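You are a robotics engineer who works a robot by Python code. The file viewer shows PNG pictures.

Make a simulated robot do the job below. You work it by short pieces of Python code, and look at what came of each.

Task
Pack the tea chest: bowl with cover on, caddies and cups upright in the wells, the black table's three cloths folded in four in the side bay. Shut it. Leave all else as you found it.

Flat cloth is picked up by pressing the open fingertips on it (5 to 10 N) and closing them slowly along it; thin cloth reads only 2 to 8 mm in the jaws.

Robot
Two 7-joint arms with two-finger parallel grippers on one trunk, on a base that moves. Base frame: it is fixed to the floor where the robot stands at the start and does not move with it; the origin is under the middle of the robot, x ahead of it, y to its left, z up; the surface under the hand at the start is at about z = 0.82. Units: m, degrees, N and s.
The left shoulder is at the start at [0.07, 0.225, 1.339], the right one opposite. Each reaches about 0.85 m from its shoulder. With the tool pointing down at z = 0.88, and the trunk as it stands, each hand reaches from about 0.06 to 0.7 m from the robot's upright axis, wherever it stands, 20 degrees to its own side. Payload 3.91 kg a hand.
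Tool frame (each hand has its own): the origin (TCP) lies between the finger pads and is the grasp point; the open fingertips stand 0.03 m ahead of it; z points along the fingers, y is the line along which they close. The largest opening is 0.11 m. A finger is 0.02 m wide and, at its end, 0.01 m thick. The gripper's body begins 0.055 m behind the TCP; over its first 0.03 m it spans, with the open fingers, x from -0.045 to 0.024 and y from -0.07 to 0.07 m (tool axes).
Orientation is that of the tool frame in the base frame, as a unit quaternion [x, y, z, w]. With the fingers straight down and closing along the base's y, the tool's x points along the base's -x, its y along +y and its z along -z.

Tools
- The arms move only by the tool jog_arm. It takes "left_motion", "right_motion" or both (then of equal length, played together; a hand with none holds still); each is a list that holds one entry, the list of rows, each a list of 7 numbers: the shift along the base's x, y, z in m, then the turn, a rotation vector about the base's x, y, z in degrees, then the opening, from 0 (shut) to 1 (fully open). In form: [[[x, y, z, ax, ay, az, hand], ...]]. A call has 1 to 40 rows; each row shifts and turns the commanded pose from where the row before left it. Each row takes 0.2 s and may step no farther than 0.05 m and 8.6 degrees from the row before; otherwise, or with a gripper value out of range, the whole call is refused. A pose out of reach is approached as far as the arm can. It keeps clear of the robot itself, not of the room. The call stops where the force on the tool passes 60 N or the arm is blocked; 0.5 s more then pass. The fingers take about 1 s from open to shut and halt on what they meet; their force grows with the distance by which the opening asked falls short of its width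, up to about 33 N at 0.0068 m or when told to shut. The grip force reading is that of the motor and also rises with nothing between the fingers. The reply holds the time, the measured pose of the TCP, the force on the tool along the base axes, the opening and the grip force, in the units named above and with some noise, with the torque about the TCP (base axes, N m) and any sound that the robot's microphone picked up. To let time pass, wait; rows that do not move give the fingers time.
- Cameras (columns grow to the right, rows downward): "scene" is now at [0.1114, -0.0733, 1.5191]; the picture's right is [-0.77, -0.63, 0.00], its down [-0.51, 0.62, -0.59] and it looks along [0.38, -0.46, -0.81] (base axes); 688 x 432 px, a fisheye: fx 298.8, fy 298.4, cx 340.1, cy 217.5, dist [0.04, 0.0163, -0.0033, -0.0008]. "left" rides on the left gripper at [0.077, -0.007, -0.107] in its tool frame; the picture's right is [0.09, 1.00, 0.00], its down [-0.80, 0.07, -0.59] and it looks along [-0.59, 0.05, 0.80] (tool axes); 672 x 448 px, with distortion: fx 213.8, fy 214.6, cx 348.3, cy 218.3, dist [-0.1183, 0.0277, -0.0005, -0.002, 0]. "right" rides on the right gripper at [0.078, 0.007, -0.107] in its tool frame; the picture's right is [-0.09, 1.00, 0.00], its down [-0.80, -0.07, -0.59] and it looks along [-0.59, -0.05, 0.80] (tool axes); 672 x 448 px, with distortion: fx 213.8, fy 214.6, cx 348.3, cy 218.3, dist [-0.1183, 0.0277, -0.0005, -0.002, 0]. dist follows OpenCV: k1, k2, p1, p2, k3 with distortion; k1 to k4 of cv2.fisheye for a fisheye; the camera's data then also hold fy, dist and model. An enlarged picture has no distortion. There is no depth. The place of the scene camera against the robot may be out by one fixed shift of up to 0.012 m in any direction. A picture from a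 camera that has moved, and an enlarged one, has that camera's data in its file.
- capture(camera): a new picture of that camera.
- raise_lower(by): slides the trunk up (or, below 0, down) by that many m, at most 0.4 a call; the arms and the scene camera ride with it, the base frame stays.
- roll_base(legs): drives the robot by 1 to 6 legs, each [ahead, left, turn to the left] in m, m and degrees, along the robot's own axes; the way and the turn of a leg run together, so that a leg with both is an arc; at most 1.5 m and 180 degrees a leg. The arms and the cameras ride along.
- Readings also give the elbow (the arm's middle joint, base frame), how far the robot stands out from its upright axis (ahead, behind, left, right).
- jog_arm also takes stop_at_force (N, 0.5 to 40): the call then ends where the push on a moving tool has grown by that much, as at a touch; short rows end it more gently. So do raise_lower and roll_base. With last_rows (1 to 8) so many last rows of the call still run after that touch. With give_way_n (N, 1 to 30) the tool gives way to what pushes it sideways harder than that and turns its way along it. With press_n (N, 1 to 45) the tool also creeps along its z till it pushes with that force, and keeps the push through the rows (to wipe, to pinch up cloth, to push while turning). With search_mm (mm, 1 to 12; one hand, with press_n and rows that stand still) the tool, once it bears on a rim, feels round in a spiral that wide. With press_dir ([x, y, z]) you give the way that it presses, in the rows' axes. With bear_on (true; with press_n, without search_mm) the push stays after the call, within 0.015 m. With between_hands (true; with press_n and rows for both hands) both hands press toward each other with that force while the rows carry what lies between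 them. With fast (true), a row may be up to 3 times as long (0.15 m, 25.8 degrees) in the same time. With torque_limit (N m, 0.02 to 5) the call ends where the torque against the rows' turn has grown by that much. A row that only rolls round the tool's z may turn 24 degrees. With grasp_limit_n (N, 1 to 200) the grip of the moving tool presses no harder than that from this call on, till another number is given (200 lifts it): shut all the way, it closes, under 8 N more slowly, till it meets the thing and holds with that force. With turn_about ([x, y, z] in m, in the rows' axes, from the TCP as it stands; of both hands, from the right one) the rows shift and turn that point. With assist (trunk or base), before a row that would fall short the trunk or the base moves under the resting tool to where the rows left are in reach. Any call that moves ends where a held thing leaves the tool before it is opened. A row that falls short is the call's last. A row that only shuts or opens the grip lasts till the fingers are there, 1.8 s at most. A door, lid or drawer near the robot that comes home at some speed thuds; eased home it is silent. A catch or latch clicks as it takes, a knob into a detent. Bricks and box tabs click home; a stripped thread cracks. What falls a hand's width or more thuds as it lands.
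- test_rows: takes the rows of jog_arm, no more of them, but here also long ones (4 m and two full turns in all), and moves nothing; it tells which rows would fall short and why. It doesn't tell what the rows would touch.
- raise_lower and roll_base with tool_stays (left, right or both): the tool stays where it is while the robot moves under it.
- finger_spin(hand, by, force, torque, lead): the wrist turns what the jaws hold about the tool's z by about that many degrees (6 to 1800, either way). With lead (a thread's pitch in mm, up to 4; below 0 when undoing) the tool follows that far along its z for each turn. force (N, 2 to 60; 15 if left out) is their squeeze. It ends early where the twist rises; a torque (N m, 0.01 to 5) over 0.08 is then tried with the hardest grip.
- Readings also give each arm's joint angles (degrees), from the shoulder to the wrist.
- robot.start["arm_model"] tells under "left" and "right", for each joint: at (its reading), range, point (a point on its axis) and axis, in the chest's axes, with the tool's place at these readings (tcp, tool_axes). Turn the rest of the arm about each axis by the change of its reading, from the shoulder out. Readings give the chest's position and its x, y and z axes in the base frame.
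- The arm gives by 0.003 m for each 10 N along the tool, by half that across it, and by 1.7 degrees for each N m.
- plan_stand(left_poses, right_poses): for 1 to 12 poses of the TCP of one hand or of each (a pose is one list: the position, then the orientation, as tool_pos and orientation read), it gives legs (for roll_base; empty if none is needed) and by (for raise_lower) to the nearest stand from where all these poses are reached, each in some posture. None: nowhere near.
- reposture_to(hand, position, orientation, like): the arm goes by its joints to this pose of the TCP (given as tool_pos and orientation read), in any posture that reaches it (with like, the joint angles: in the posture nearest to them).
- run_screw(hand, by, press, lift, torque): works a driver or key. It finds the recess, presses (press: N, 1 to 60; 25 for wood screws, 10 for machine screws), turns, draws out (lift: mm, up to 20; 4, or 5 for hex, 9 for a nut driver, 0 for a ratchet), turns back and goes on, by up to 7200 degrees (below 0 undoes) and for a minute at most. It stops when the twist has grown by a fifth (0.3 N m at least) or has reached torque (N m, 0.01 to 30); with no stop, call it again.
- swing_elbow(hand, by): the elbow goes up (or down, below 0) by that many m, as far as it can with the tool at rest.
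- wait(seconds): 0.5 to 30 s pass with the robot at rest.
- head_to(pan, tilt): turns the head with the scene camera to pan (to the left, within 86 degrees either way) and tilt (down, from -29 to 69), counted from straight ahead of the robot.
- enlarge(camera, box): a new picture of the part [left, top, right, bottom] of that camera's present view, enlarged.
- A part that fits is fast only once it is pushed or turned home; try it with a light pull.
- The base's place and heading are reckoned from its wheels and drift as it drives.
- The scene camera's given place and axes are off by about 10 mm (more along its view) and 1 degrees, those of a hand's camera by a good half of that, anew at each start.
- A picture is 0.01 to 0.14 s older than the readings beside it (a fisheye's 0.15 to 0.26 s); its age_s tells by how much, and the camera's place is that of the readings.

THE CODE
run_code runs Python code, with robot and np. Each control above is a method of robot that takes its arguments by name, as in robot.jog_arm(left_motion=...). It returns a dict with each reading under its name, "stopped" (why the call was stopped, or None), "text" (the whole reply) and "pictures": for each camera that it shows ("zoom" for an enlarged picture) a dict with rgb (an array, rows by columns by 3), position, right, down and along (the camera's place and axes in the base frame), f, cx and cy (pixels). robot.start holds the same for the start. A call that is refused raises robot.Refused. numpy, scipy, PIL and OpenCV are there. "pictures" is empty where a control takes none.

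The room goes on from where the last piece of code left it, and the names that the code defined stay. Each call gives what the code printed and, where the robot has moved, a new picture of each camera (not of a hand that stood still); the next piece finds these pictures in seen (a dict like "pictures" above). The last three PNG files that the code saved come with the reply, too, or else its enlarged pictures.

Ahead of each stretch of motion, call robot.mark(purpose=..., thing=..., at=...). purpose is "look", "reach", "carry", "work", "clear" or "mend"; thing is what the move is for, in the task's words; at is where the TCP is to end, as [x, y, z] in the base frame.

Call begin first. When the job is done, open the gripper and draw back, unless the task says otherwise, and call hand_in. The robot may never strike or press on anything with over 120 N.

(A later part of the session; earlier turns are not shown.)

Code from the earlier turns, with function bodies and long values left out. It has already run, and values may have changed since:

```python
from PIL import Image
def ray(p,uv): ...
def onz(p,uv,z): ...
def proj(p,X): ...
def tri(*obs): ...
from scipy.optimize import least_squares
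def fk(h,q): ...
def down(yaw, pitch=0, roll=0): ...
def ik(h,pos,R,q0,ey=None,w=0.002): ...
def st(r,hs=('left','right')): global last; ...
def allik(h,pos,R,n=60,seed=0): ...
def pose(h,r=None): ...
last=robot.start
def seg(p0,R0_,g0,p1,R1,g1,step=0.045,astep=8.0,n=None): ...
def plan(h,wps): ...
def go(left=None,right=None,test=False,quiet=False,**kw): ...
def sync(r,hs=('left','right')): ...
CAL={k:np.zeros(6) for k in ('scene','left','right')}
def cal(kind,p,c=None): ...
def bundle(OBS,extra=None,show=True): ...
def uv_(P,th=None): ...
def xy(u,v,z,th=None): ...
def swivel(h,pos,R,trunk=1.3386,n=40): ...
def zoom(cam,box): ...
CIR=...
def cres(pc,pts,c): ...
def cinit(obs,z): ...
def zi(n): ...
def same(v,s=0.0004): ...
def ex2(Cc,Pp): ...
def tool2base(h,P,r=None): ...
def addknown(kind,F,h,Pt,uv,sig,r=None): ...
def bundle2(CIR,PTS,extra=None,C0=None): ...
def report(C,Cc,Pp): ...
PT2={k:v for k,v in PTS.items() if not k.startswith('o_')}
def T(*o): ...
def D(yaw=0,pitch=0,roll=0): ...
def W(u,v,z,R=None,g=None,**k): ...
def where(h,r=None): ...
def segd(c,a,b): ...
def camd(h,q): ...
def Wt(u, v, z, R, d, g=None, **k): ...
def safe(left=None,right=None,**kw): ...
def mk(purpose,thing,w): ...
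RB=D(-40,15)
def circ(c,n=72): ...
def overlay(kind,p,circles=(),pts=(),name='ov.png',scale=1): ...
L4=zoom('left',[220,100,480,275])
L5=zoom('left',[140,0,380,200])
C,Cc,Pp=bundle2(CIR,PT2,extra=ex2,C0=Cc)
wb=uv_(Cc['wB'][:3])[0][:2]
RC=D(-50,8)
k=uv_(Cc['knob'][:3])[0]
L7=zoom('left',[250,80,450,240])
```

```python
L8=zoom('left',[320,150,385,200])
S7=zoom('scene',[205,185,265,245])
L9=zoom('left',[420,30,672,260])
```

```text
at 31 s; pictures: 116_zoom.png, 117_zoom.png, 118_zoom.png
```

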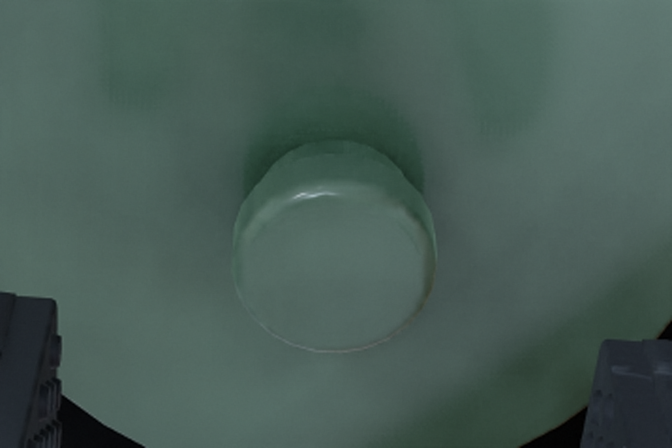

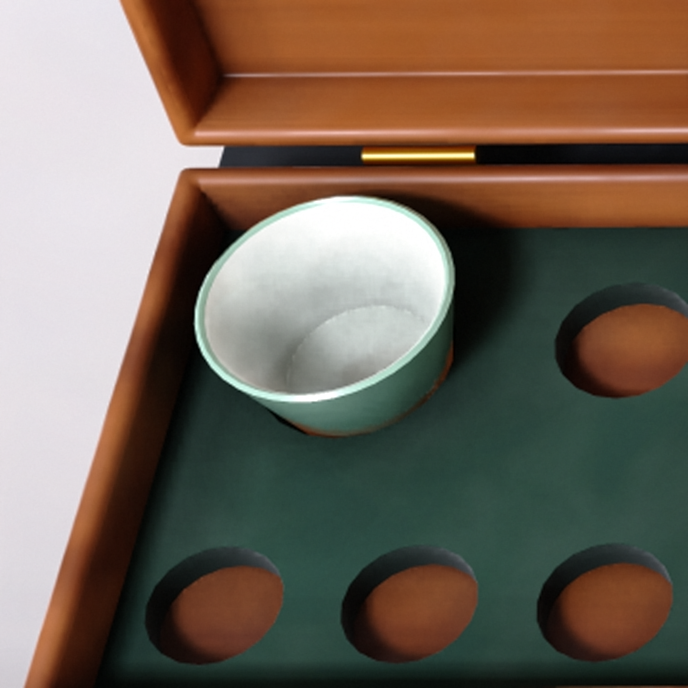

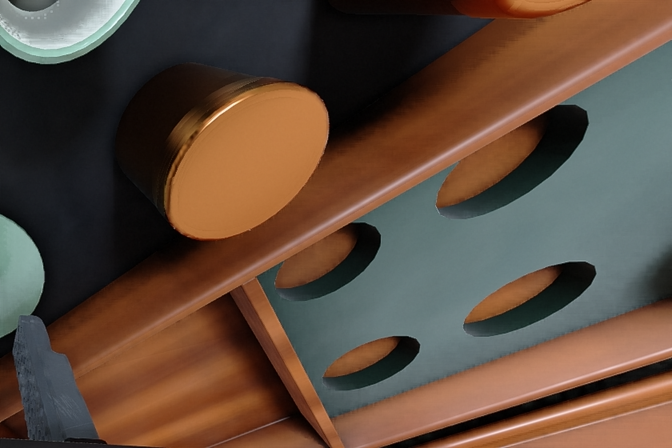

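```python
CIR['wC1'].append(('left',L9,[(463,326),(597,268),(578,261),(482,337),(540,318)]))
CIR['wC2'].append(('left',L9,[(323,380),(420,343),(404,336),(340,390),(380,379)]))
CIR['w4'].append(('left',L9,[(274,285),(381,238),(360,222),(298,301)]))
CIR['w3'].append(('left',L9,[(436,205),(588,117),(570,105),(462,219)]))
CIR['cover'].append(('left',L7,[(223,248),(458,250),(341,146),(340,353)]))
CIR['cadB'].append(('left',L9,[(329,122),(167,205),(285,83),(205,240)]))
CIR['cup3'].append(('left',L7,[(123,165),(50,231),(62,42)]))
CIR['knob']=[CIR['knob'][0],CIR['knob'][1],CIR['knob'][2],('left',L8,[(241,270),(430,272),(330,190),(332,351)])]
C,Cc,Pp=bundle2(CIR,PT2,extra=ex2,C0=Cc);report(C,Cc,Pp);CAL.update(C)
def fitc(kind,p,pts,z=None,rad=None,c0=None):
    pc=cal(kind,p);c0=np.array(c0 if c0 is not None else cinit([(kind,p,pts)],z or 0.86))
    def full(x):
        c=c0.copy();c[:2]=x[:2];i=2
        if z is None: c[2]=x[i];i+=1
        else: c[2]=z
        c[3]=x[i] if rad is None else rad
        return c
    x0=list(c0[:2])+([c0[2]] if z is None else [])+([c0[3]] if rad is None else [])
    s=least_squares(lambda x:cres(pc,pts,full(x))*1e3,x0);c=full(s.x)
    print('circle',uv_(c[:3])[0],'d=%.4f'%(2*c[3]),'res',np.abs(s.fun).max().round(2));return c
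cb=fitc('scene',S7,[(194,320),(455,278),(352,195),(296,402)],z=Cc['bowl'][2]+0.0083)
l8=cal('left',L8)
for z in (0.828,0.830,0.832,0.834,0.836): print(z,np.linalg.norm(onz(l8,[(330,140),(330,166)],z)[:,:2]-Cc['knob'][:2],axis=1))
```

```text
cost 57.31929869254364 291
scene [-0.0052 -0.0063  0.0127] [-0.8905 -0.2298 -0.0326]
left [-0.0002 -0.0031 -0.0089] [-0.2421 -0.5548  0.2545]
right [-0.003   0.0075 -0.0049] [0.2806 0.1772 0.0461]
wB [ 0.8438 -0.1471  0.8388] d=0.0623 [0.0003, 0.0007, 0.0013]
wC1 [ 0.8493 -0.2319  0.8386] d=0.0449 [0.0002, 0.0003, 0.0024]
wC2 [ 0.8494 -0.2936  0.8386] d=0.0443 [0.0002, 0.0033]
w1 [ 0.7547 -0.1229  0.8389] d=0.0402 [0.0003, 0.003, 0.0017]
w2 [ 0.7548 -0.1804  0.8386] d=0.0401 [0.0007, 0.001, 0.0026]
w3 [ 0.7546 -0.2386  0.8386] d=0.0403 [0.0008, 0.0004, 0.001, 0.0018, 0.0015]
w4 [ 0.7547 -0.2967  0.8386] d=0.0403 [0.0008, 0.0014, 0.0012]
bowl [ 0.6049 -0.1609  0.863 ] d=0.0781 [0.0004, 0.0014, 0.0016]
cup1 [ 0.5793 -0.254   0.8667] d=0.0481 [0.0004, 0.0007, 0.0016]
cup2 [ 0.5811 -0.3281  0.8669] d=0.0481 [0.0002, 0.0006]
cup3 [ 0.5556 -0.4371  0.8668] d=0.0482 [0.0001, 0.001, 0.0017]
cup4 [ 0.6189 -0.5203  0.8669] d=0.0483 [0.0005, 0.0009]
cadA [ 0.6559 -0.2466  0.8755] d=0.0423 [0.0012, 0.0038, 0.0018]
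cadB [ 0.6586 -0.3204  0.8757] d=0.0424 [0.0019, 0.0008, 0.0011, 0.0009]
cover [ 0.6491 -0.4271  0.8271] d=0.0805 [0.0003, 0.0017, 0.002, 0.0002]
knob [ 0.6492 -0.4273  0.8405] d=0.0202 [0.0012, 0.0064, 0.0039, 0.0076]
chFR [ 0.7077 -0.5009  0.8615] [0.001, 0.0002, 0.001]
gFL [ 0.5325 -0.5551  0.8218] [0.0001, 0.0001]
gBL [ 0.7824 -0.5595  0.8227] [0.0023, 0.0023]
known [[7.0, -1.0], [7.0, 4.0], [-1.0, -2.0], [-1.0, 3.0], [1.0, -2.0], [3.0, 1.0], [-1.0, -1.0], [-1.0, 5.0], [5.0, 3.0], [-7.0, -0.0]]
circle [ 0.844  -0.1483  0.8713] d=0.0781 res 0.13
0.828 [0.0064 0.0035]
0.83 [0.0076 0.0047]
0.832 [0.0088 0.0059]
0.834 [0.01   0.0071]
0.836 [0.0111 0.0083]
at 31 s; pictures: none, as the robot has not moved
```

```python
k=np.array([0.6492,-0.4272])
r=safe(left=[Wt(*k,0.845,RC,0.03,0.32,step=0.02),Wt(*k,0.8332,RC,0.03,step=0.006),dict(g=0.0,n=1)],grasp_limit_n=14)
print(uv_(tool2base('left',[0,0,0.03])))
L10=zoom('left',[270,110,430,240])
```

```text
t=33.8 stopped=None
 left pos [ 0.421  -0.6464  0.8634] F [-2.5 -1.6 -0.3] w 0.0187 gf 12.8 elbow [ 0.193 -0.378  1.042] q [  2.  -7. -35.  91.  62. -87. -77.] | ["left joints allow a turn about the tool's z of: [300.0, -10.0]"]
[[ 0.6471 -0.427   0.8337]]
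at 34 s; pictures: scene, left, 121_zoom.png
```

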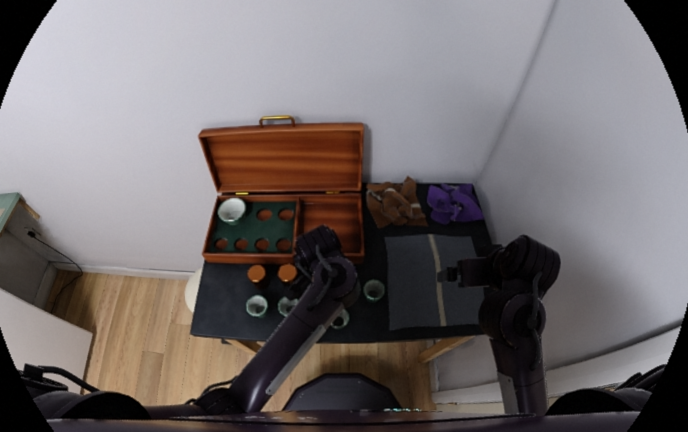

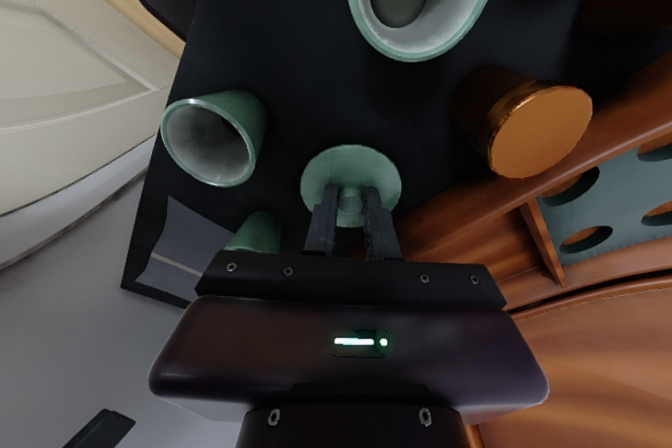

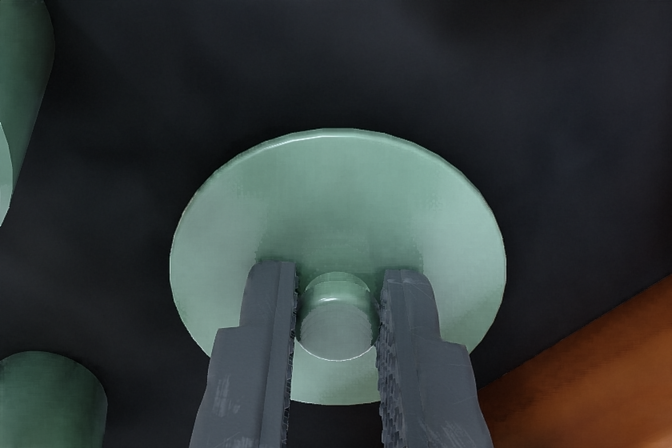

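```python
cc=fitc('left',L10,[(169,265),(507,265),(335,127),(335,405),(225,165),(450,166)],z=Cc['cover'][2])
def totool(h,P):
    p,R=pose(h);return R.inv().apply(np.array(P)-p)
off=totool('left',cc[:3]);print(off)
def Wo(u,v,z,R,off,g=None,**k):
    w=dict(p=xy(u,v,z)-R.apply(off),R=R,**k)
    if g is not None: w['g']=g
    return w
sync(last,['left'])
c0=uv_(cc[:3])[0];tb=np.array([0.8443,-0.1478])
mk('carry','cover',Wo(*tb,0.873,RC,off))
r=safe(left=[Wo(c0[0],c0[1],0.85,RC,off,step=0.025),Wo(c0[0],c0[1],0.882,RC,off),Wo(0.70,-0.40,0.90,RC,off),Wo(0.81,-0.20,0.90,RC,off),Wo(*tb,0.892,RC,off,step=0.025)])
print(uv_(tool2base('left',off)))
L11=zoom('left',[270,110,430,240]);overlay('left',L11,[cb])
S8=zoom('scene',[205,175,275,245])
```

```text
circle [ 0.648  -0.4289  0.8271] d=0.0809 res 3.43
[-0.001  -0.0005  0.0368]
t=37.5 stopped=None
 left pos [ 0.714  -0.4678  0.9277] F [ 0.1 -0.6 -1.3] w 0.0187 gf 13.3 elbow [ 0.361 -0.395  1.101] q [  34.    0.    9.   63.   42.  -93. -100.] | ["left joints allow a turn about the tool's z of: [200.0, -340.0]"]
[[ 0.8452 -0.1479  0.8914]]
at 38 s; pictures: scene, left, ov.png
```

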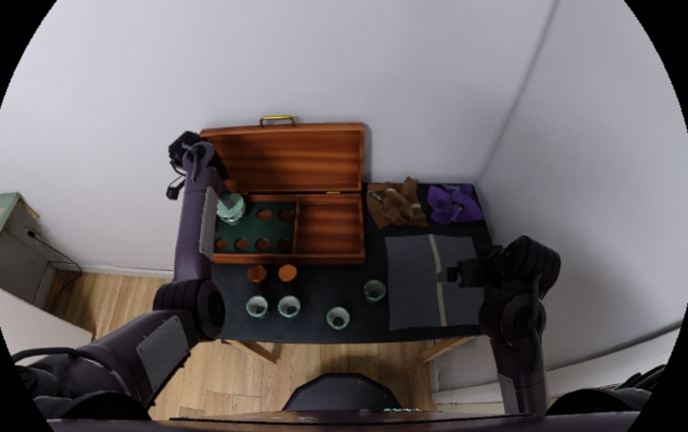

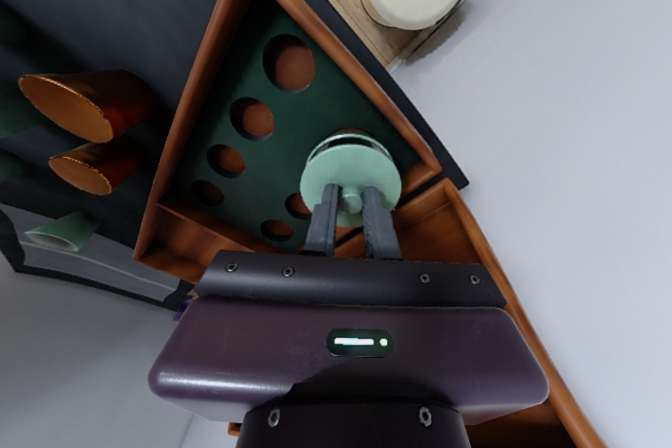

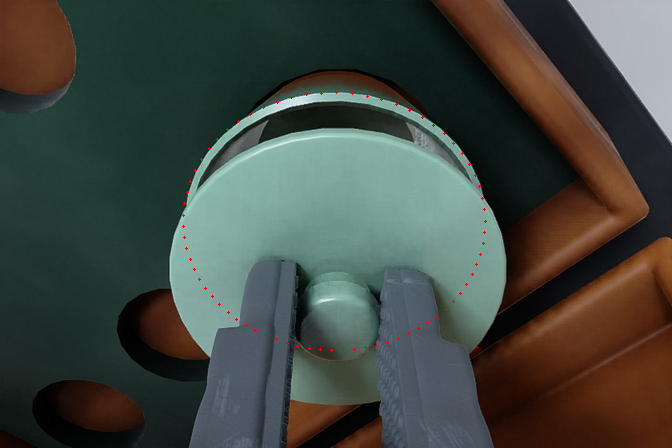

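```python
sync(last,['left'])
r=safe(left=[Wo(0.8447,-0.1479,0.879,RC,off,step=0.007),Wo(0.8447,-0.1479,0.869,RC,off,step=0.002)],stop_at_force=5)
print(uv_(tool2base('left',off)))
L12=zoom('left',[270,110,430,240])
```

```text
t=39.8 stopped=stopped in row 7 (left hand): the force on the tool changed by as much as was asked; the commanded pose now lies on the row's line, as far along as the tool got
 left pos [ 0.7138 -0.4677  0.9088] F [-1.9  0.6  0.6] w 0.0187 gf 12.3 elbow [ 0.361 -0.402  1.104] q [  35.   -1.   12.   59.   44.  -89. -102.] | ["left joints allow a turn about the tool's z of: [200.0, -360.0]", "stopped in row 7 (left hand): the force on the tool changed by as much as was asked; the commanded pose now lies on the row's line, as far along as the tool got"]
[[ 0.845  -0.1477  0.8725]]
at 40 s; pictures: scene, left, 130_zoom.png
```

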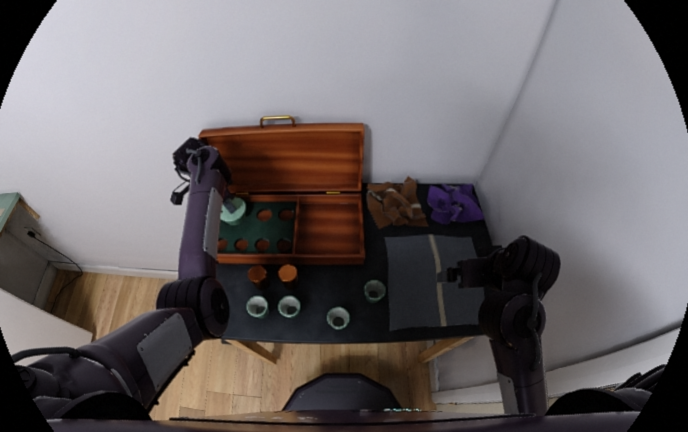

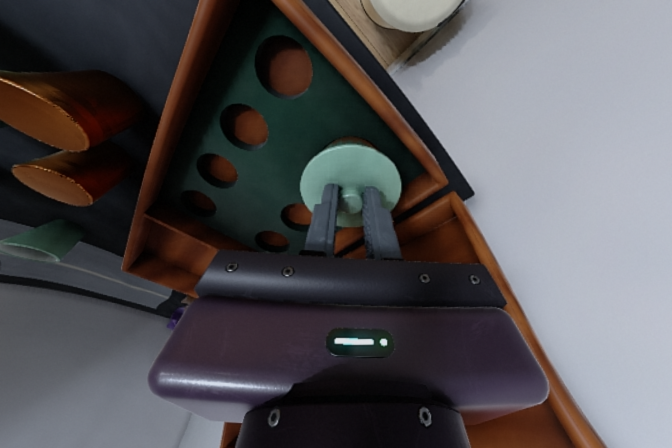

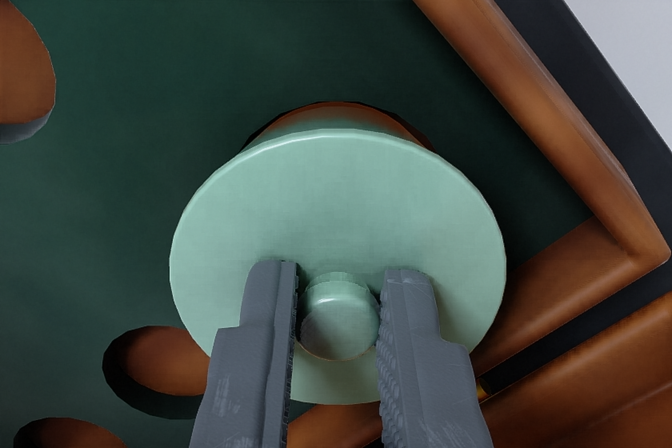

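```python
mk('clear','cover',Wo(0.843,-0.148,0.905,RC,off))
r=safe(left=[dict(g=0.30,n=1),Wo(0.843,-0.148,0.90,RC,off,0.35,step=0.015)],quiet=True)
ca=uv_(Cc['cadA'][:3])[0]
mk('reach','caddy',Wt(ca[0],ca[1],0.866,RC,0.018))
r=safe(left=[Wt(0.76,-0.20,0.925,RC,0.018,0.55),Wt(ca[0]+0.015,ca[1]+0.005,0.915,RC,0.018,0.58),Wt(ca[0],ca[1],0.90,RC,0.018)])
L13=zoom('left',[270,100,430,240]);overlay('left',L13,[Cc['cadA']])
S9=zoom('scene',[205,175,275,245]);Image.fromarray(S9['rgb']).save('s.png')
```

```text
t=43.1 stopped=None
 left pos [ 0.5008 -0.4861  0.9183] F [-0.7 -0.8  0.5] w 0.0638 gf 0.0 elbow [ 0.216 -0.292  1.042] q [  -2.    9.  -17.  108.   60. -104.  -90.] | ["left joints allow a turn about the tool's z of: [120.0, -30.0]"]
at 43 s; pictures: scene, left, ov.png, s.png
```

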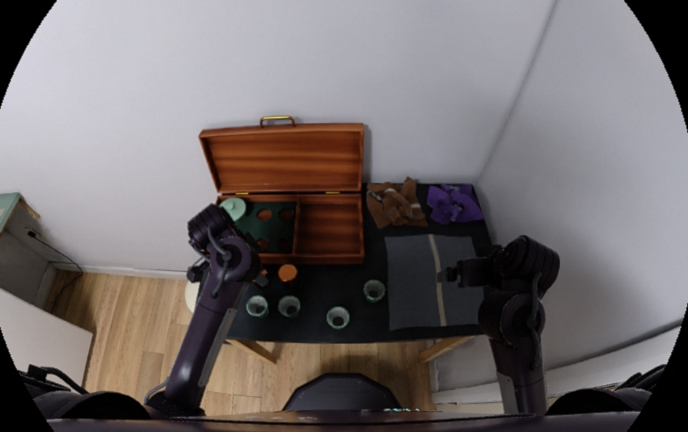

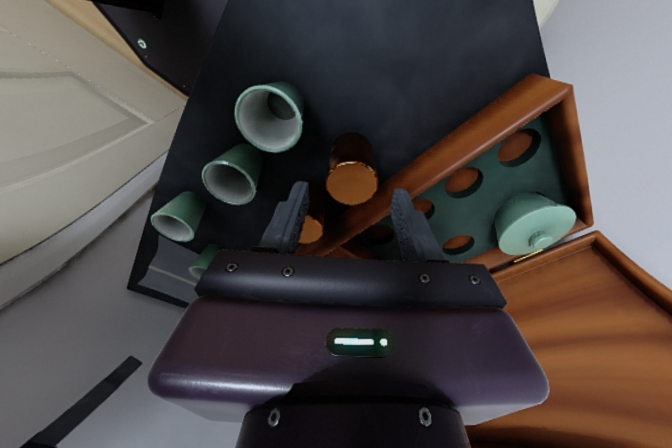

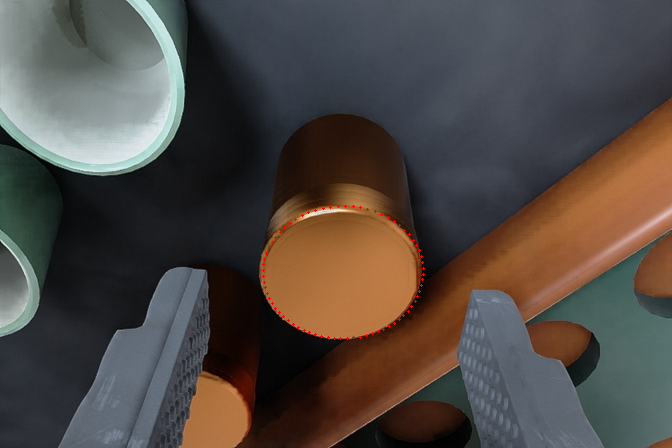

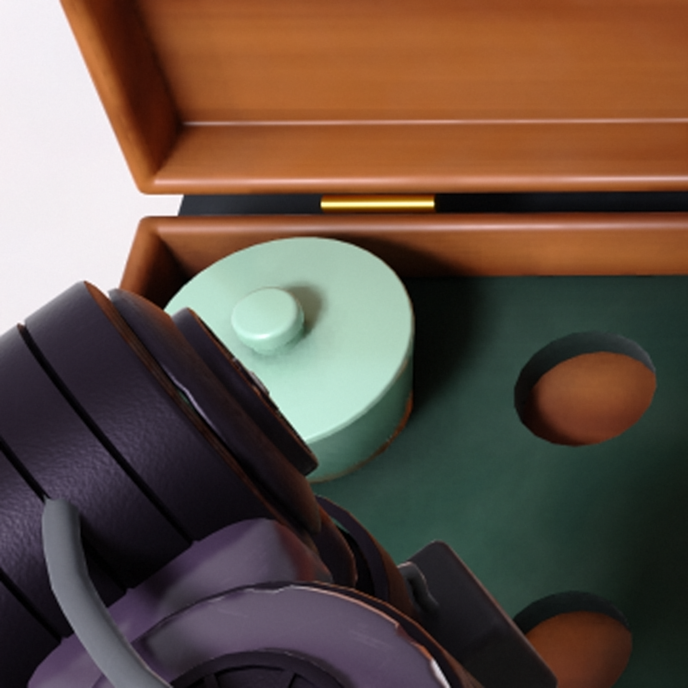

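```python
sync(last,['left'])
ca=np.array([0.6554,-0.2468,0.8756])
r=safe(left=[Wt(ca[0],ca[1],0.865,RC,0.018,0.52,step=0.018),dict(g=0.0,n=1)],grasp_limit_n=18)
print(uv_(tool2base('left',[0,0,0.018])))
L14=zoom('left',[290,130,410,250]);overlay('left',L14,[Cc['cadA']])
```

```text
t=45.1 stopped=None
 left pos [ 0.5005 -0.4861  0.883 ] F [-0.5  0.2  3.2] w 0.0415 gf 16.5 elbow [ 0.191 -0.325  1.039] q [ -4.   1. -11. 103.  59. -96. -97.] | ["left joints allow a turn about the tool's z of: [130.0, -50.0]"]
[[ 0.6549 -0.247   0.8652]]
at 45 s; pictures: scene, left, ov.png
```

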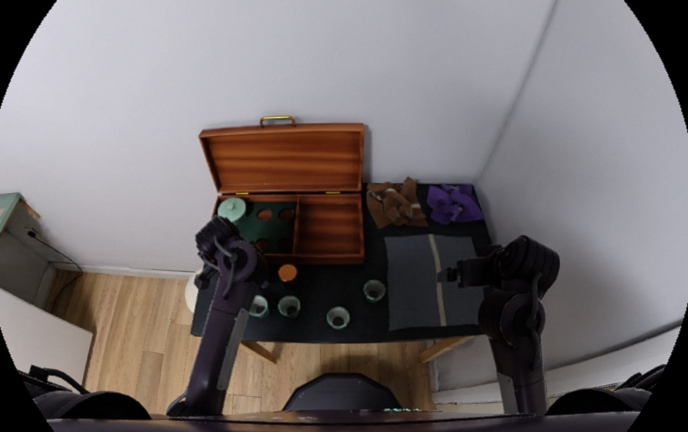

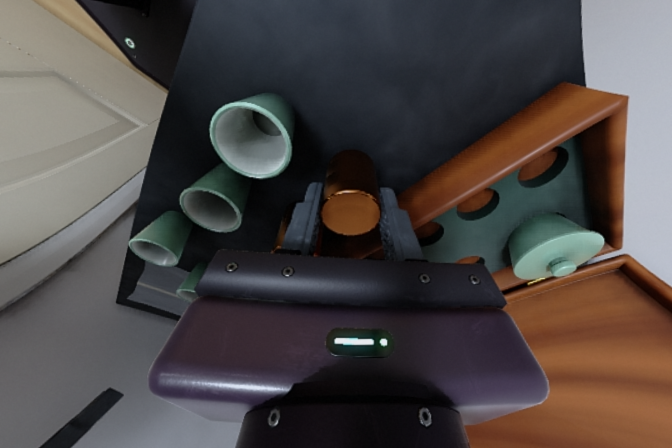

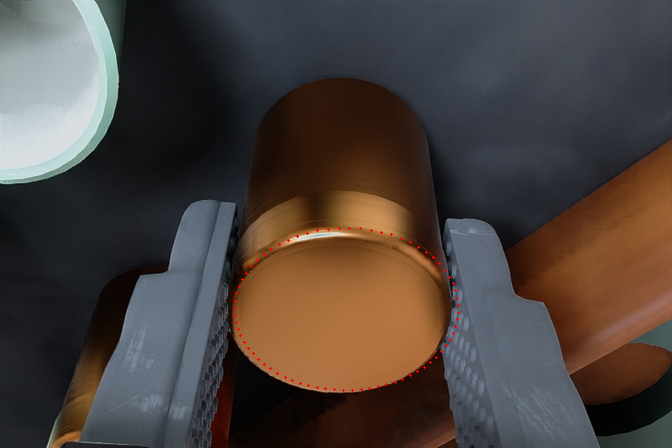

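```python
ct=fitc('left',L14,[(233,312),(451,318),(342,393),(342,233),(270,372),(415,372)],z=0.875)
cbm=fitc('left',L14,[(340,77),(290,94),(390,93),(264,122),(420,120)],z=0.8215,rad=0.0208,c0=ct)
base=np.r_[(ct[:2]+cbm[:2])/2,0.8215];off=totool('left',base);off[1]=0;print(off)
sync(last,['left']);c0=uv_(tool2base('left',off))[0]
wt=uv_(Cc['wC1'][:3])[0][:2]
mk('carry','caddy',Wo(*wt,0.83,RC,off))
r=safe(left=[Wo(c0[0],c0[1],0.85,RC,off,step=0.03),Wo(c0[0]+0.012,c0[1],0.875,RC,off),Wo(0.78,-0.237,0.875,RC,off),Wo(wt[0]-0.01,wt[1],0.868,RC,off),Wo(*wt,0.850,RC,off,step=0.012)])
print(uv_(tool2base('left',off)))
L15=zoom('left',[290,110,410,230]);overlay('left',L15,[Cc['wC1'],np.r_[tool2base('left',off),0.0208]])
S10=zoom('scene',[240,180,300,240]);overlay('scene',S10,[Cc['wC1'],np.r_[tool2base('left',off),0.0208]],name='s.png')
```

```text
circle [ 0.6564 -0.2482  0.875 ] d=0.0419 res 1.34
circle [ 0.6552 -0.2471  0.8215] d=0.0416 res 2.11
[0.0052 0.     0.0614]
t=48.0 stopped=None
 left pos [ 0.6857 -0.5474  0.9109] F [-1.2  0.9 -1.1] w 0.0415 gf 15.6 elbow [ 0.345 -0.428  1.104] q [ 34.  -6.   4.  60.  44. -88. -94.] | ["left joints allow a turn about the tool's z of: [210.0, -150.0]"]
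[[ 0.8496 -0.2299  0.8494]]
at 48 s; pictures: scene, left, ov.png, s.png
```

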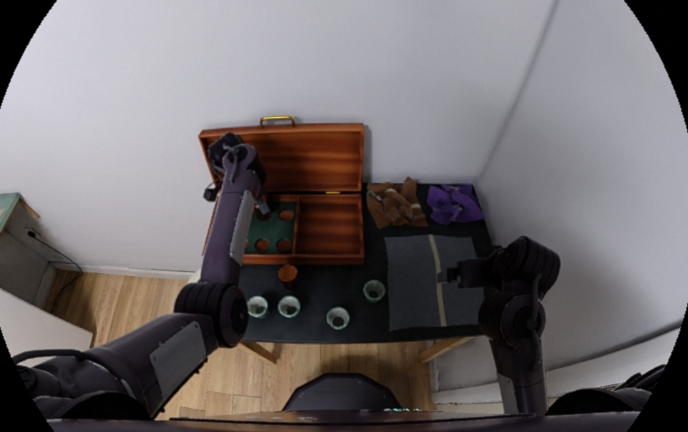

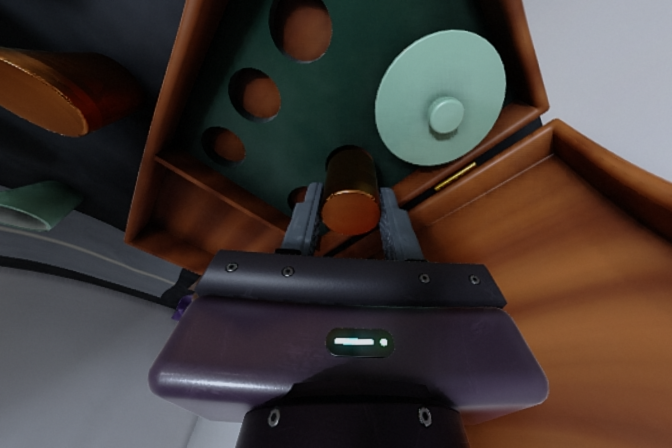

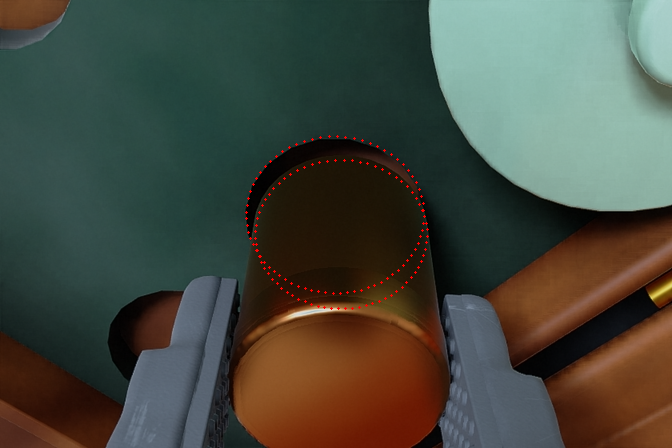

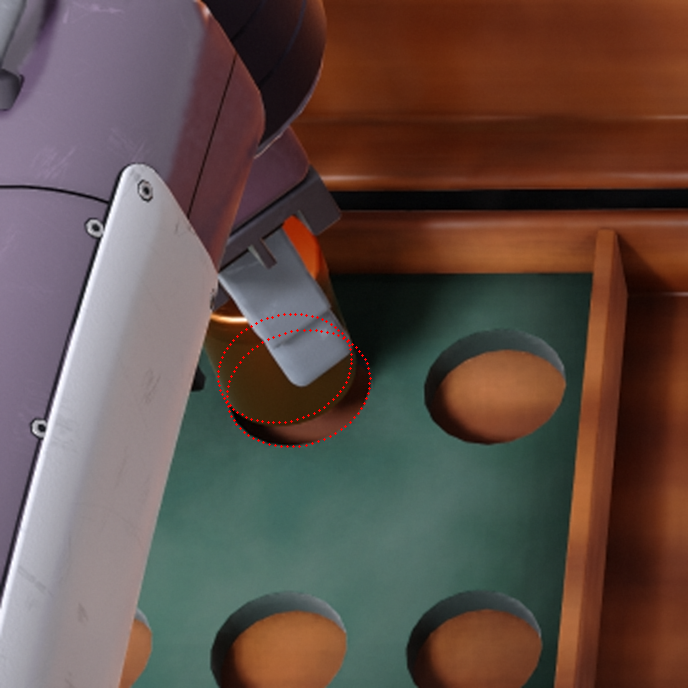

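```python
sync(last,['left'])
wt=np.array([0.8496,-0.2325])
r=safe(left=[Wo(*wt,0.844,RC,off,n=1),Wo(*wt,0.8255,RC,off,step=0.003)],stop_at_force=5)
print(uv_(tool2base('left',off)))
```

```text
t=50.3 stopped=stopped in row 8 (left hand): the force on the tool changed by as much as was asked; the commanded pose now lies on the row's line, as far along as the tool got
 left pos [ 0.6847 -0.5505  0.8909] F [-2.5 -0.3  0.8] w 0.0415 gf 15.9 elbow [ 0.342 -0.434  1.105] q [ 34.  -8.   7.  57.  42. -84. -93.] | ["left joints allow a turn about the tool's z of: [270.0, -130.0]", "stopped in row 8 (left hand): the force on the tool changed by as much as was asked; the commanded pose now lies on the row's line, as far along as the tool got"]
[[ 0.8499 -0.2331  0.8294]]
at 50 s; pictures: scene, left
```

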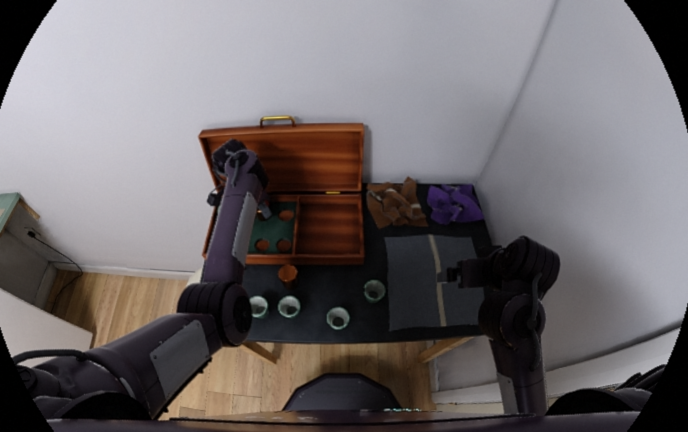

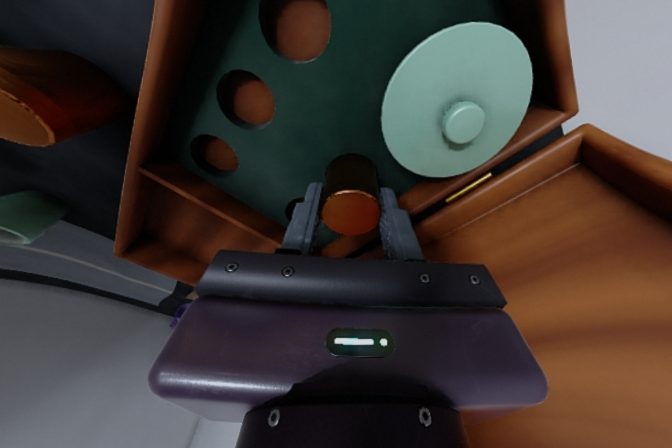

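```python
mk('clear','caddy',Wt(wt[0],wt[1],0.915,RC,0.018))
r=safe(left=[dict(g=0.47,n=1),Wt(wt[0],wt[1],0.905,RC,0.018,0.5,step=0.018)],quiet=True)
cB=np.array([0.6582,-0.3206])
mk('reach','caddy',Wt(*cB,0.865,RC,0.018))
r=safe(left=[Wt(0.80,-0.26,0.92,RC,0.018,0.55),Wt(cB[0]+0.015,cB[1]+0.005,0.912,RC,0.018,0.58),Wt(*cB,0.896,RC,0.018)])
print(uv_(tool2base('left',[0,0,0.018])))
L16=zoom('left',[270,100,430,240]);overlay('left',L16,[Cc['cadB']])
```

```text
t=54.1 stopped=None
 left pos [ 0.4731 -0.5554  0.9149] F [-1.  -1.6  1.8] w 0.0635 gf 0.0 elbow [ 0.228 -0.309  1.042] q [   2.    8.  -29.  105.   62. -101.  -80.] | ["left joints allow a turn about the tool's z of: [150.0, -20.0]"]
[[ 0.6575 -0.3214  0.8971]]
at 54 s; pictures: scene, left, ov.png
```

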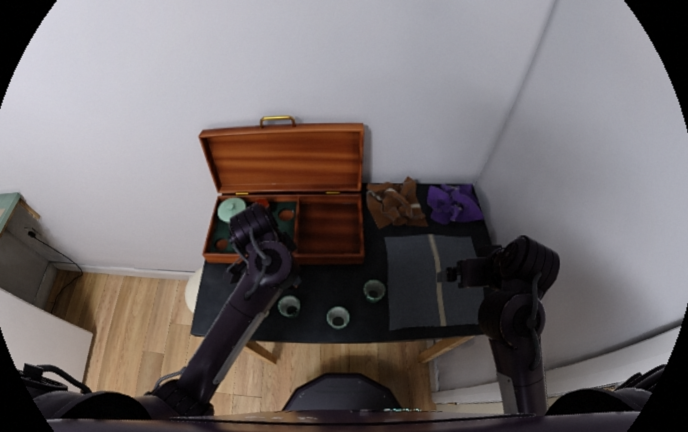

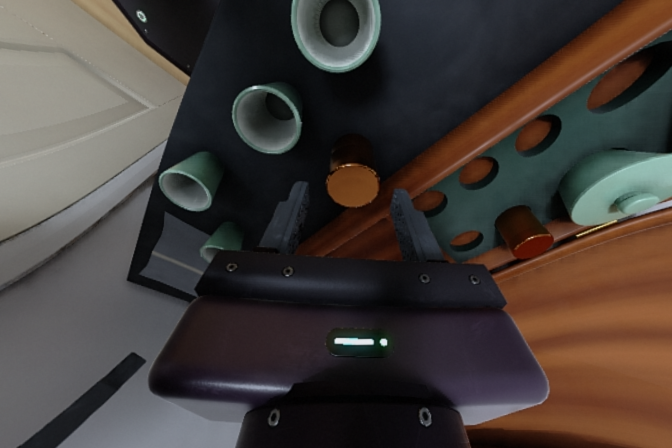

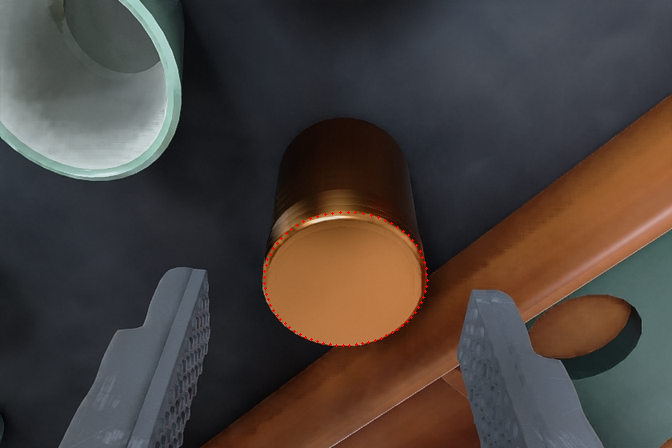

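```python
sync(last,['left'])
r=safe(left=[Wt(0.6585,-0.3205,0.865,RC,0.018,0.52,step=0.018),dict(g=0.0,n=1)],grasp_limit_n=18)
assert 0.039<r['left_width']<0.044
L17=zoom('left',[290,130,410,250])
base=np.r_[Cc['cadB'][:2],0.8215];off2=totool('left',base);print(off2,off);off2[1]=0
sync(last,['left']);c0=uv_(tool2base('left',off2))[0]
wt=np.array([0.8496,-0.2940])
mk('carry','caddy',Wo(*wt,0.83,RC,off2))
r=safe(left=[Wo(c0[0],c0[1],0.85,RC,off2,step=0.03),Wo(c0[0]+0.012,c0[1],0.875,RC,off2),Wo(0.78,-0.303,0.875,RC,off2),Wo(wt[0]-0.01,wt[1]-0.001,0.868,RC,off2),Wo(wt[0],wt[1]-0.001,0.850,RC,off2,step=0.012)])
print(uv_(tool2base('left',off2)))
L18=zoom('left',[290,110,410,230]);overlay('left',L18,[Cc['wC2'],np.r_[tool2base('left',off2),0.0208]])
S11=zoom('scene',[255,180,315,240]);overlay('scene',S11,[Cc['wC2'],np.r_[tool2base('left',off2),0.0208]],name='s.png')
```

```text
t=56.0 stopped=None
 left pos [ 0.4746 -0.555   0.8829] F [-1.6 -1.4  2.9] w 0.0415 gf 16.3 elbow [ 0.199 -0.336  1.04 ] q [ -1.   0. -23. 100.  60. -94. -86.] | ["left joints allow a turn about the tool's z of: [170.0, -50.0]"]
[ 0.0065 -0.0001  0.0611] [0.0052 0.     0.0614]
t=58.4 stopped=None
 left pos [ 0.6601 -0.609   0.9105] F [-3.4 -0.8 -0.3] w 0.0415 gf 16.6 elbow [ 0.334 -0.449  1.107] q [ 34. -10.  -2.  59.  44. -87. -86.] | ["left joints allow a turn about the tool's z of: [270.0, -40.0]"]
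[[ 0.8497 -0.2952  0.8491]]
at 58 s; pictures: scene, left, ov.png, s.png
```

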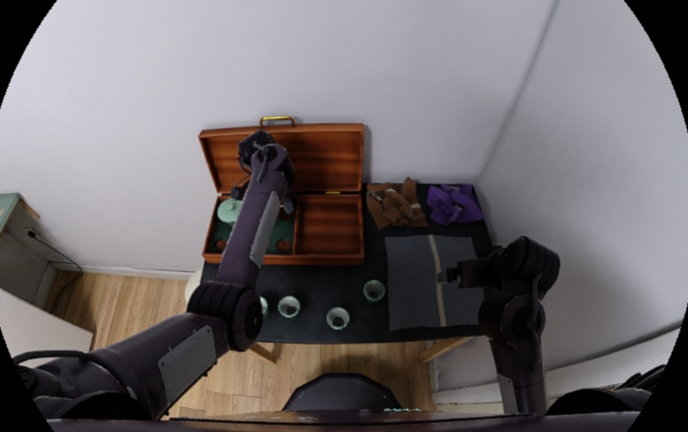

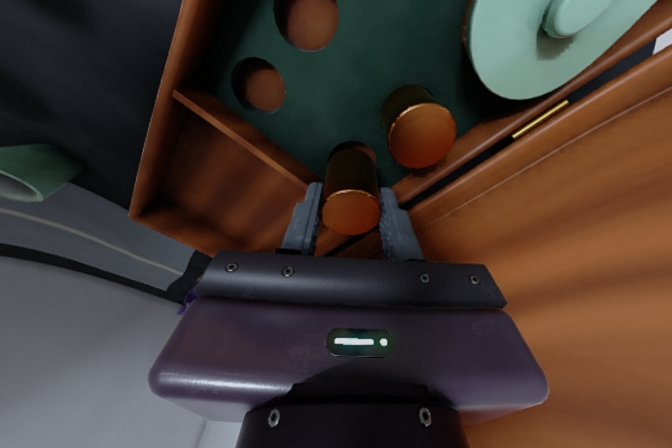

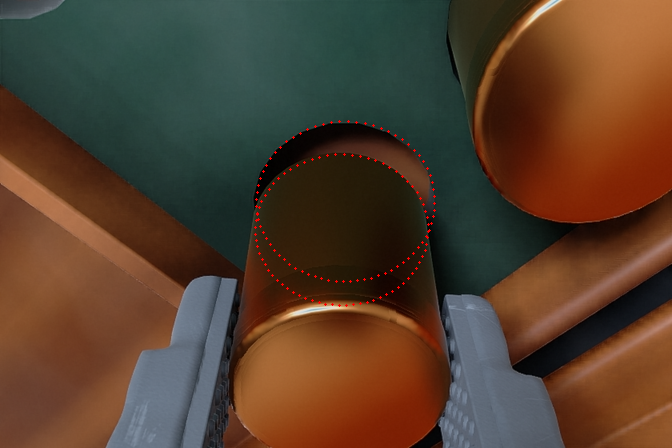

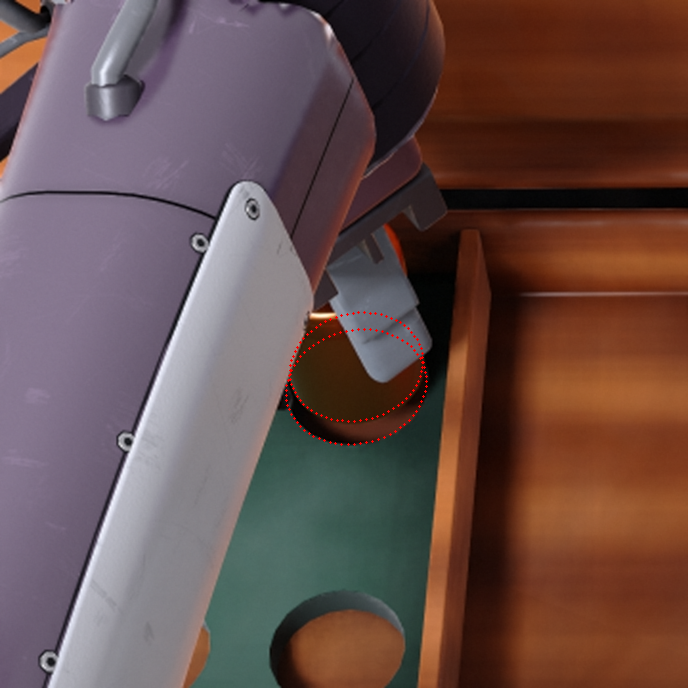

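```python
sync(last,['left'])
wt=np.array([0.8494,-0.2936])
r=safe(left=[Wo(*wt,0.844,RC,off2,n=1),Wo(*wt,0.8255,RC,off2,step=0.003)],stop_at_force=5)
print(uv_(tool2base('left',off2)))
U={n:uv_(Cc[n][:3])[0] for n in Cc}
for yaw,pit in ((-90,0),(-75,0),(-70,5)):
  RU=D(yaw,pit)
  for cn,wn in (('cup1','w1'),('cup4','w4')):
    c=U[cn];w=U[wn]
    go(left=[Wt(wt[0],wt[1],0.905,RC,0.018),Wt(0.78,-0.28,0.915,RC,0.018),Wt(c[0],c[1],0.895,RU,0.019),Wt(c[0],c[1],0.8655,RU,0.019),Wt(c[0],c[1],0.90,RU,0.019),Wt(c[0]+0.04,c[1],0.92,RU,0.019),Wt(w[0],w[1],0.92,RU,0.019),Wt(w[0],w[1],0.873,RU,0.019)],test=True)
```

```text
t=60.7 stopped=stopped in row 8 (left hand): the force on the tool changed by as much as was asked; the commanded pose now lies on the row's line, as far along as the tool got
 left pos [ 0.6607 -0.607   0.8908] F [-2.7 -0.4  0.6] w 0.0415 gf 16.3 elbow [ 0.33   -0.4521  1.106 ] q [ 34. -12.   2.  57.  41. -83. -86.] | ["left joints allow a turn about the tool's z of: [270.0, -20.0]", "stopped in row 8 (left hand): the force on the tool changed by as much as was asked; the commanded pose now lies on the row's line, as far along as the tool got"]
[[ 0.85   -0.2931  0.8294]]
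19 rows: every row is in reach
21 rows: left hand would fall short: row 13 (row 13: the arm would meet the robot's body; short by 0.02 m and 0.0 degrees; another posture of the arm reaches the last pose; with assist the robot looks for a place from which the rows are in reach)
18 rows: every row is in reach
21 rows: left hand would fall short: row 13 (row 13: the arm would meet the robot's body; short by 0.022 m and 0.0 degrees; another posture of the arm reaches the last pose; with assist the robot looks for a place from which the rows are in reach)
18 rows: every row is in reach
21 rows: left hand would fall short: row 13 (row 13: the arm would meet the robot's body; short by 0.022 m and 0.0 degrees; another posture of the arm reaches the last pose; with assist the robot looks for a place from which the rows are in reach)
at 61 s; pictures: scene, left
```

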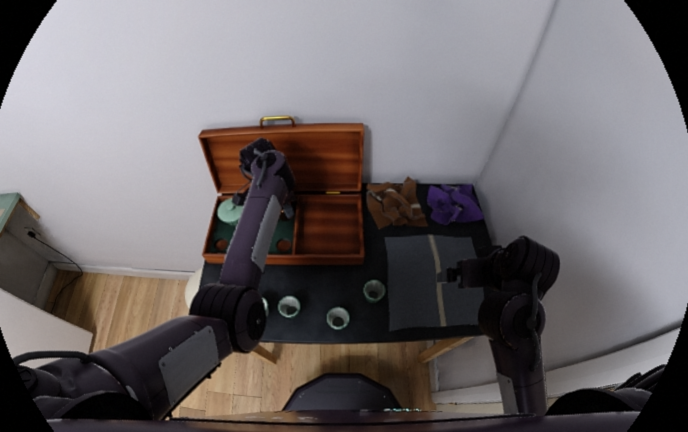

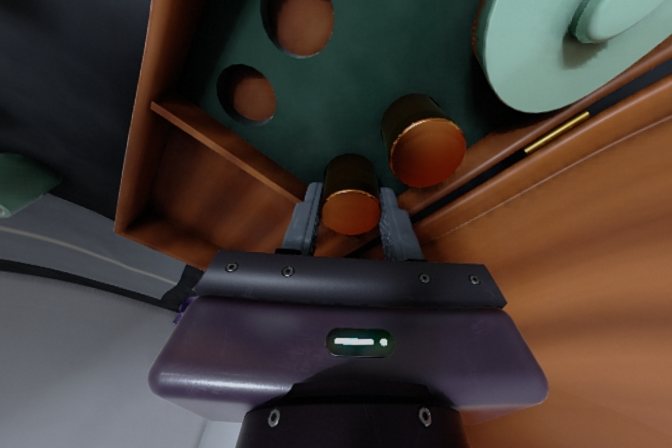

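```python
mk('clear','caddy',Wt(wt[0],wt[1],0.905,RC,0.018))
r=safe(left=[dict(g=0.46,n=1),Wt(wt[0],wt[1],0.905,RC,0.018,0.5,step=0.018)],quiet=True)
RU=D(-85,0);DU=0.019
c=U['cup1']
mk('reach','cup',Wt(c[0],c[1],0.8655,RU,DU))
r=safe(left=[Wt(0.78,-0.28,0.915,D(-57,6),0.018,0.55),Wt(c[0]+0.02,c[1],0.905,RU,DU,0.62),Wt(c[0],c[1],0.89,RU,DU)])
print(uv_(tool2base('left',[0,0,DU])))
L19=zoom('left',[270,100,430,240]);overlay('left',L19,[Cc['cup1']])
S12=zoom('scene',[205,175,315,285]);Image.fromarray(S12['rgb']).save('s.png')
```

```text
t=64.7 stopped=None
 left pos [ 0.4287 -0.4636  0.9093] F [-1.5 -1.   0.9] w 0.0685 gf 0.1 elbow [ 0.177 -0.234  1.054] q [ -13.   16.  -22.  119.   46. -104. -103.] | ["left joints allow a turn about the tool's z of: [110.0, -50.0]"]
[[ 0.5784 -0.2533  0.8903]]
at 65 s; pictures: scene, left, ov.png, s.png
```

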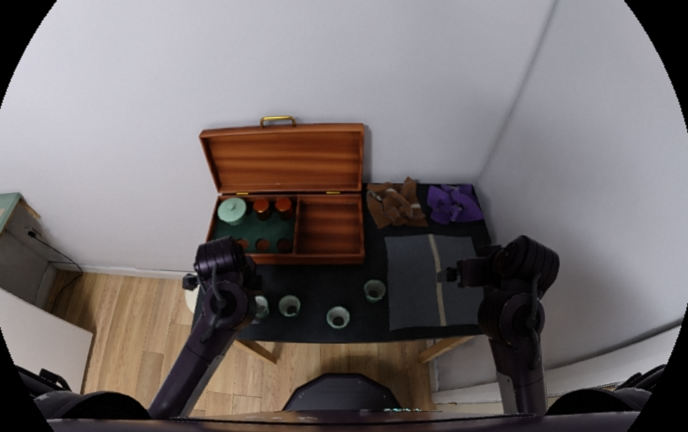

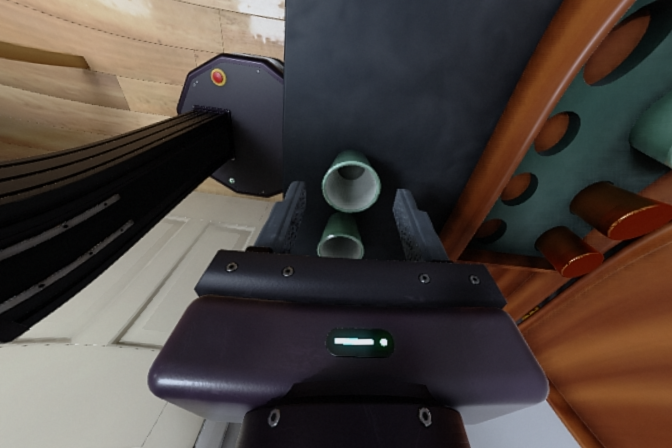

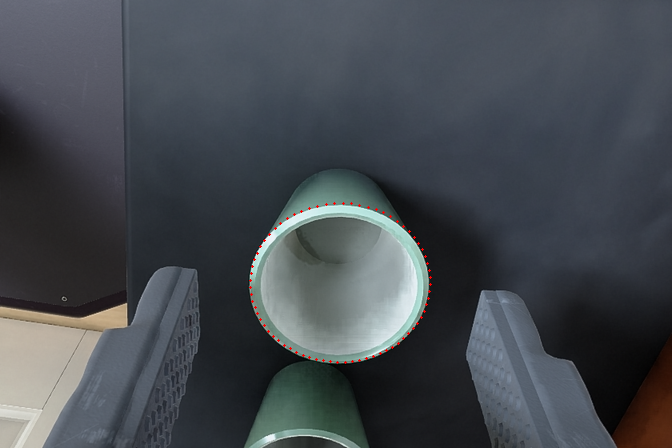

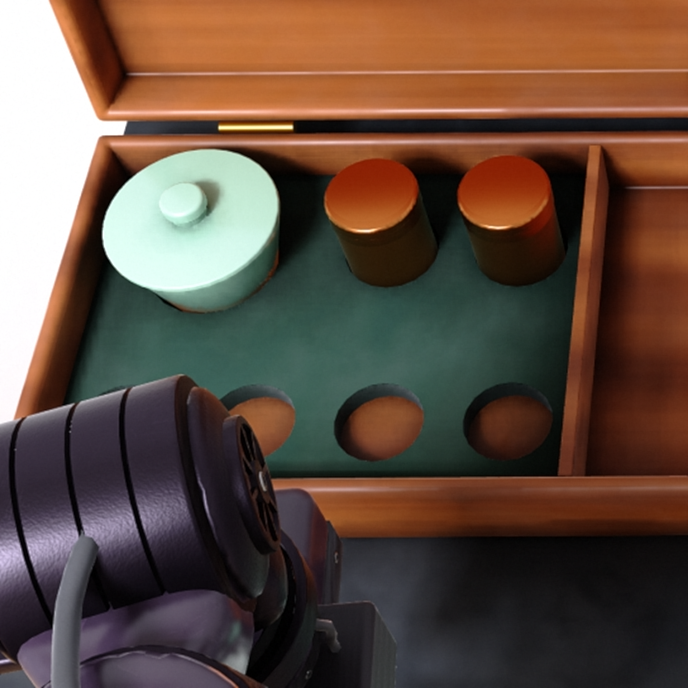

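```python
def cup_carry(cn,wn,h='left',R=None):
    R=R or RU
    c=U[cn];w=U[wn]
    sync(last,[h])
    r=safe(**{h:[Wt(c[0],c[1],0.8662,R,DU,0.56,step=0.013),dict(g=0.0,n=1)]},grasp_limit_n=14)
    assert 0.044<r[h+'_width']<0.051
    o=totool(h,np.r_[Cc[cn][:2],0.8215]);print('off',o);o[1]=0
    sync(last,[h]);c0=uv_(tool2base(h,o))[0]
    mk('carry','cup',Wo(w[0],w[1],0.83,R,o))
    m=np.array([0.68,c0[1]+(w[1]-c0[1])*(0.68-c0[0])/(w[0]-c0[0])])
    r=safe(**{h:[Wo(c0[0],c0[1],0.842,R,o,step=0.025),Wo(c0[0]+0.03,c0[1],0.872,R,o),Wo(*m,0.878 if h=='left' else 0.885,R,o),Wo(w[0]-0.005,w[1],0.876,R,o),Wo(w[0],w[1],0.85,R,o,step=0.015)]})
    print(uv_(tool2base(h,o)),w)
    Z=zoom(h,[290,110,410,230]);overlay(h,Z,[Cc[wn],np.r_[tool2base(h,o),0.0175],np.r_[tool2base(h,o)+[0,0,0.0453],0.024]])
    return o
o=cup_carry('cup1','w1')
```

```text
t=66.5 stopped=None
 left pos [ 0.4289 -0.4646  0.8851] F [-3.8 -0.6  1.8] w 0.0467 gf 10.9 elbow [ 0.166 -0.245  1.051] q [ -14.   13.  -21.  115.   45.  -99. -105.] | ["left joints allow a turn about the tool's z of: [120.0, -60.0]"]
off [-0.0001  0.0004  0.0636]
t=68.8 stopped=None
 left pos [ 0.6428 -0.4142  0.9128] F [-3.8  0.7  0.1] w 0.0467 gf 12.0 elbow [ 0.301 -0.331  1.061] q [  17.    7.    2.   83.   34. -101. -122.] | ["left joints allow a turn about the tool's z of: [130.0, -90.0]"]
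[[ 0.755  -0.1223  0.8492]] [ 0.7547 -0.1229  0.8389]
at 69 s; pictures: scene, left, ov.png
```

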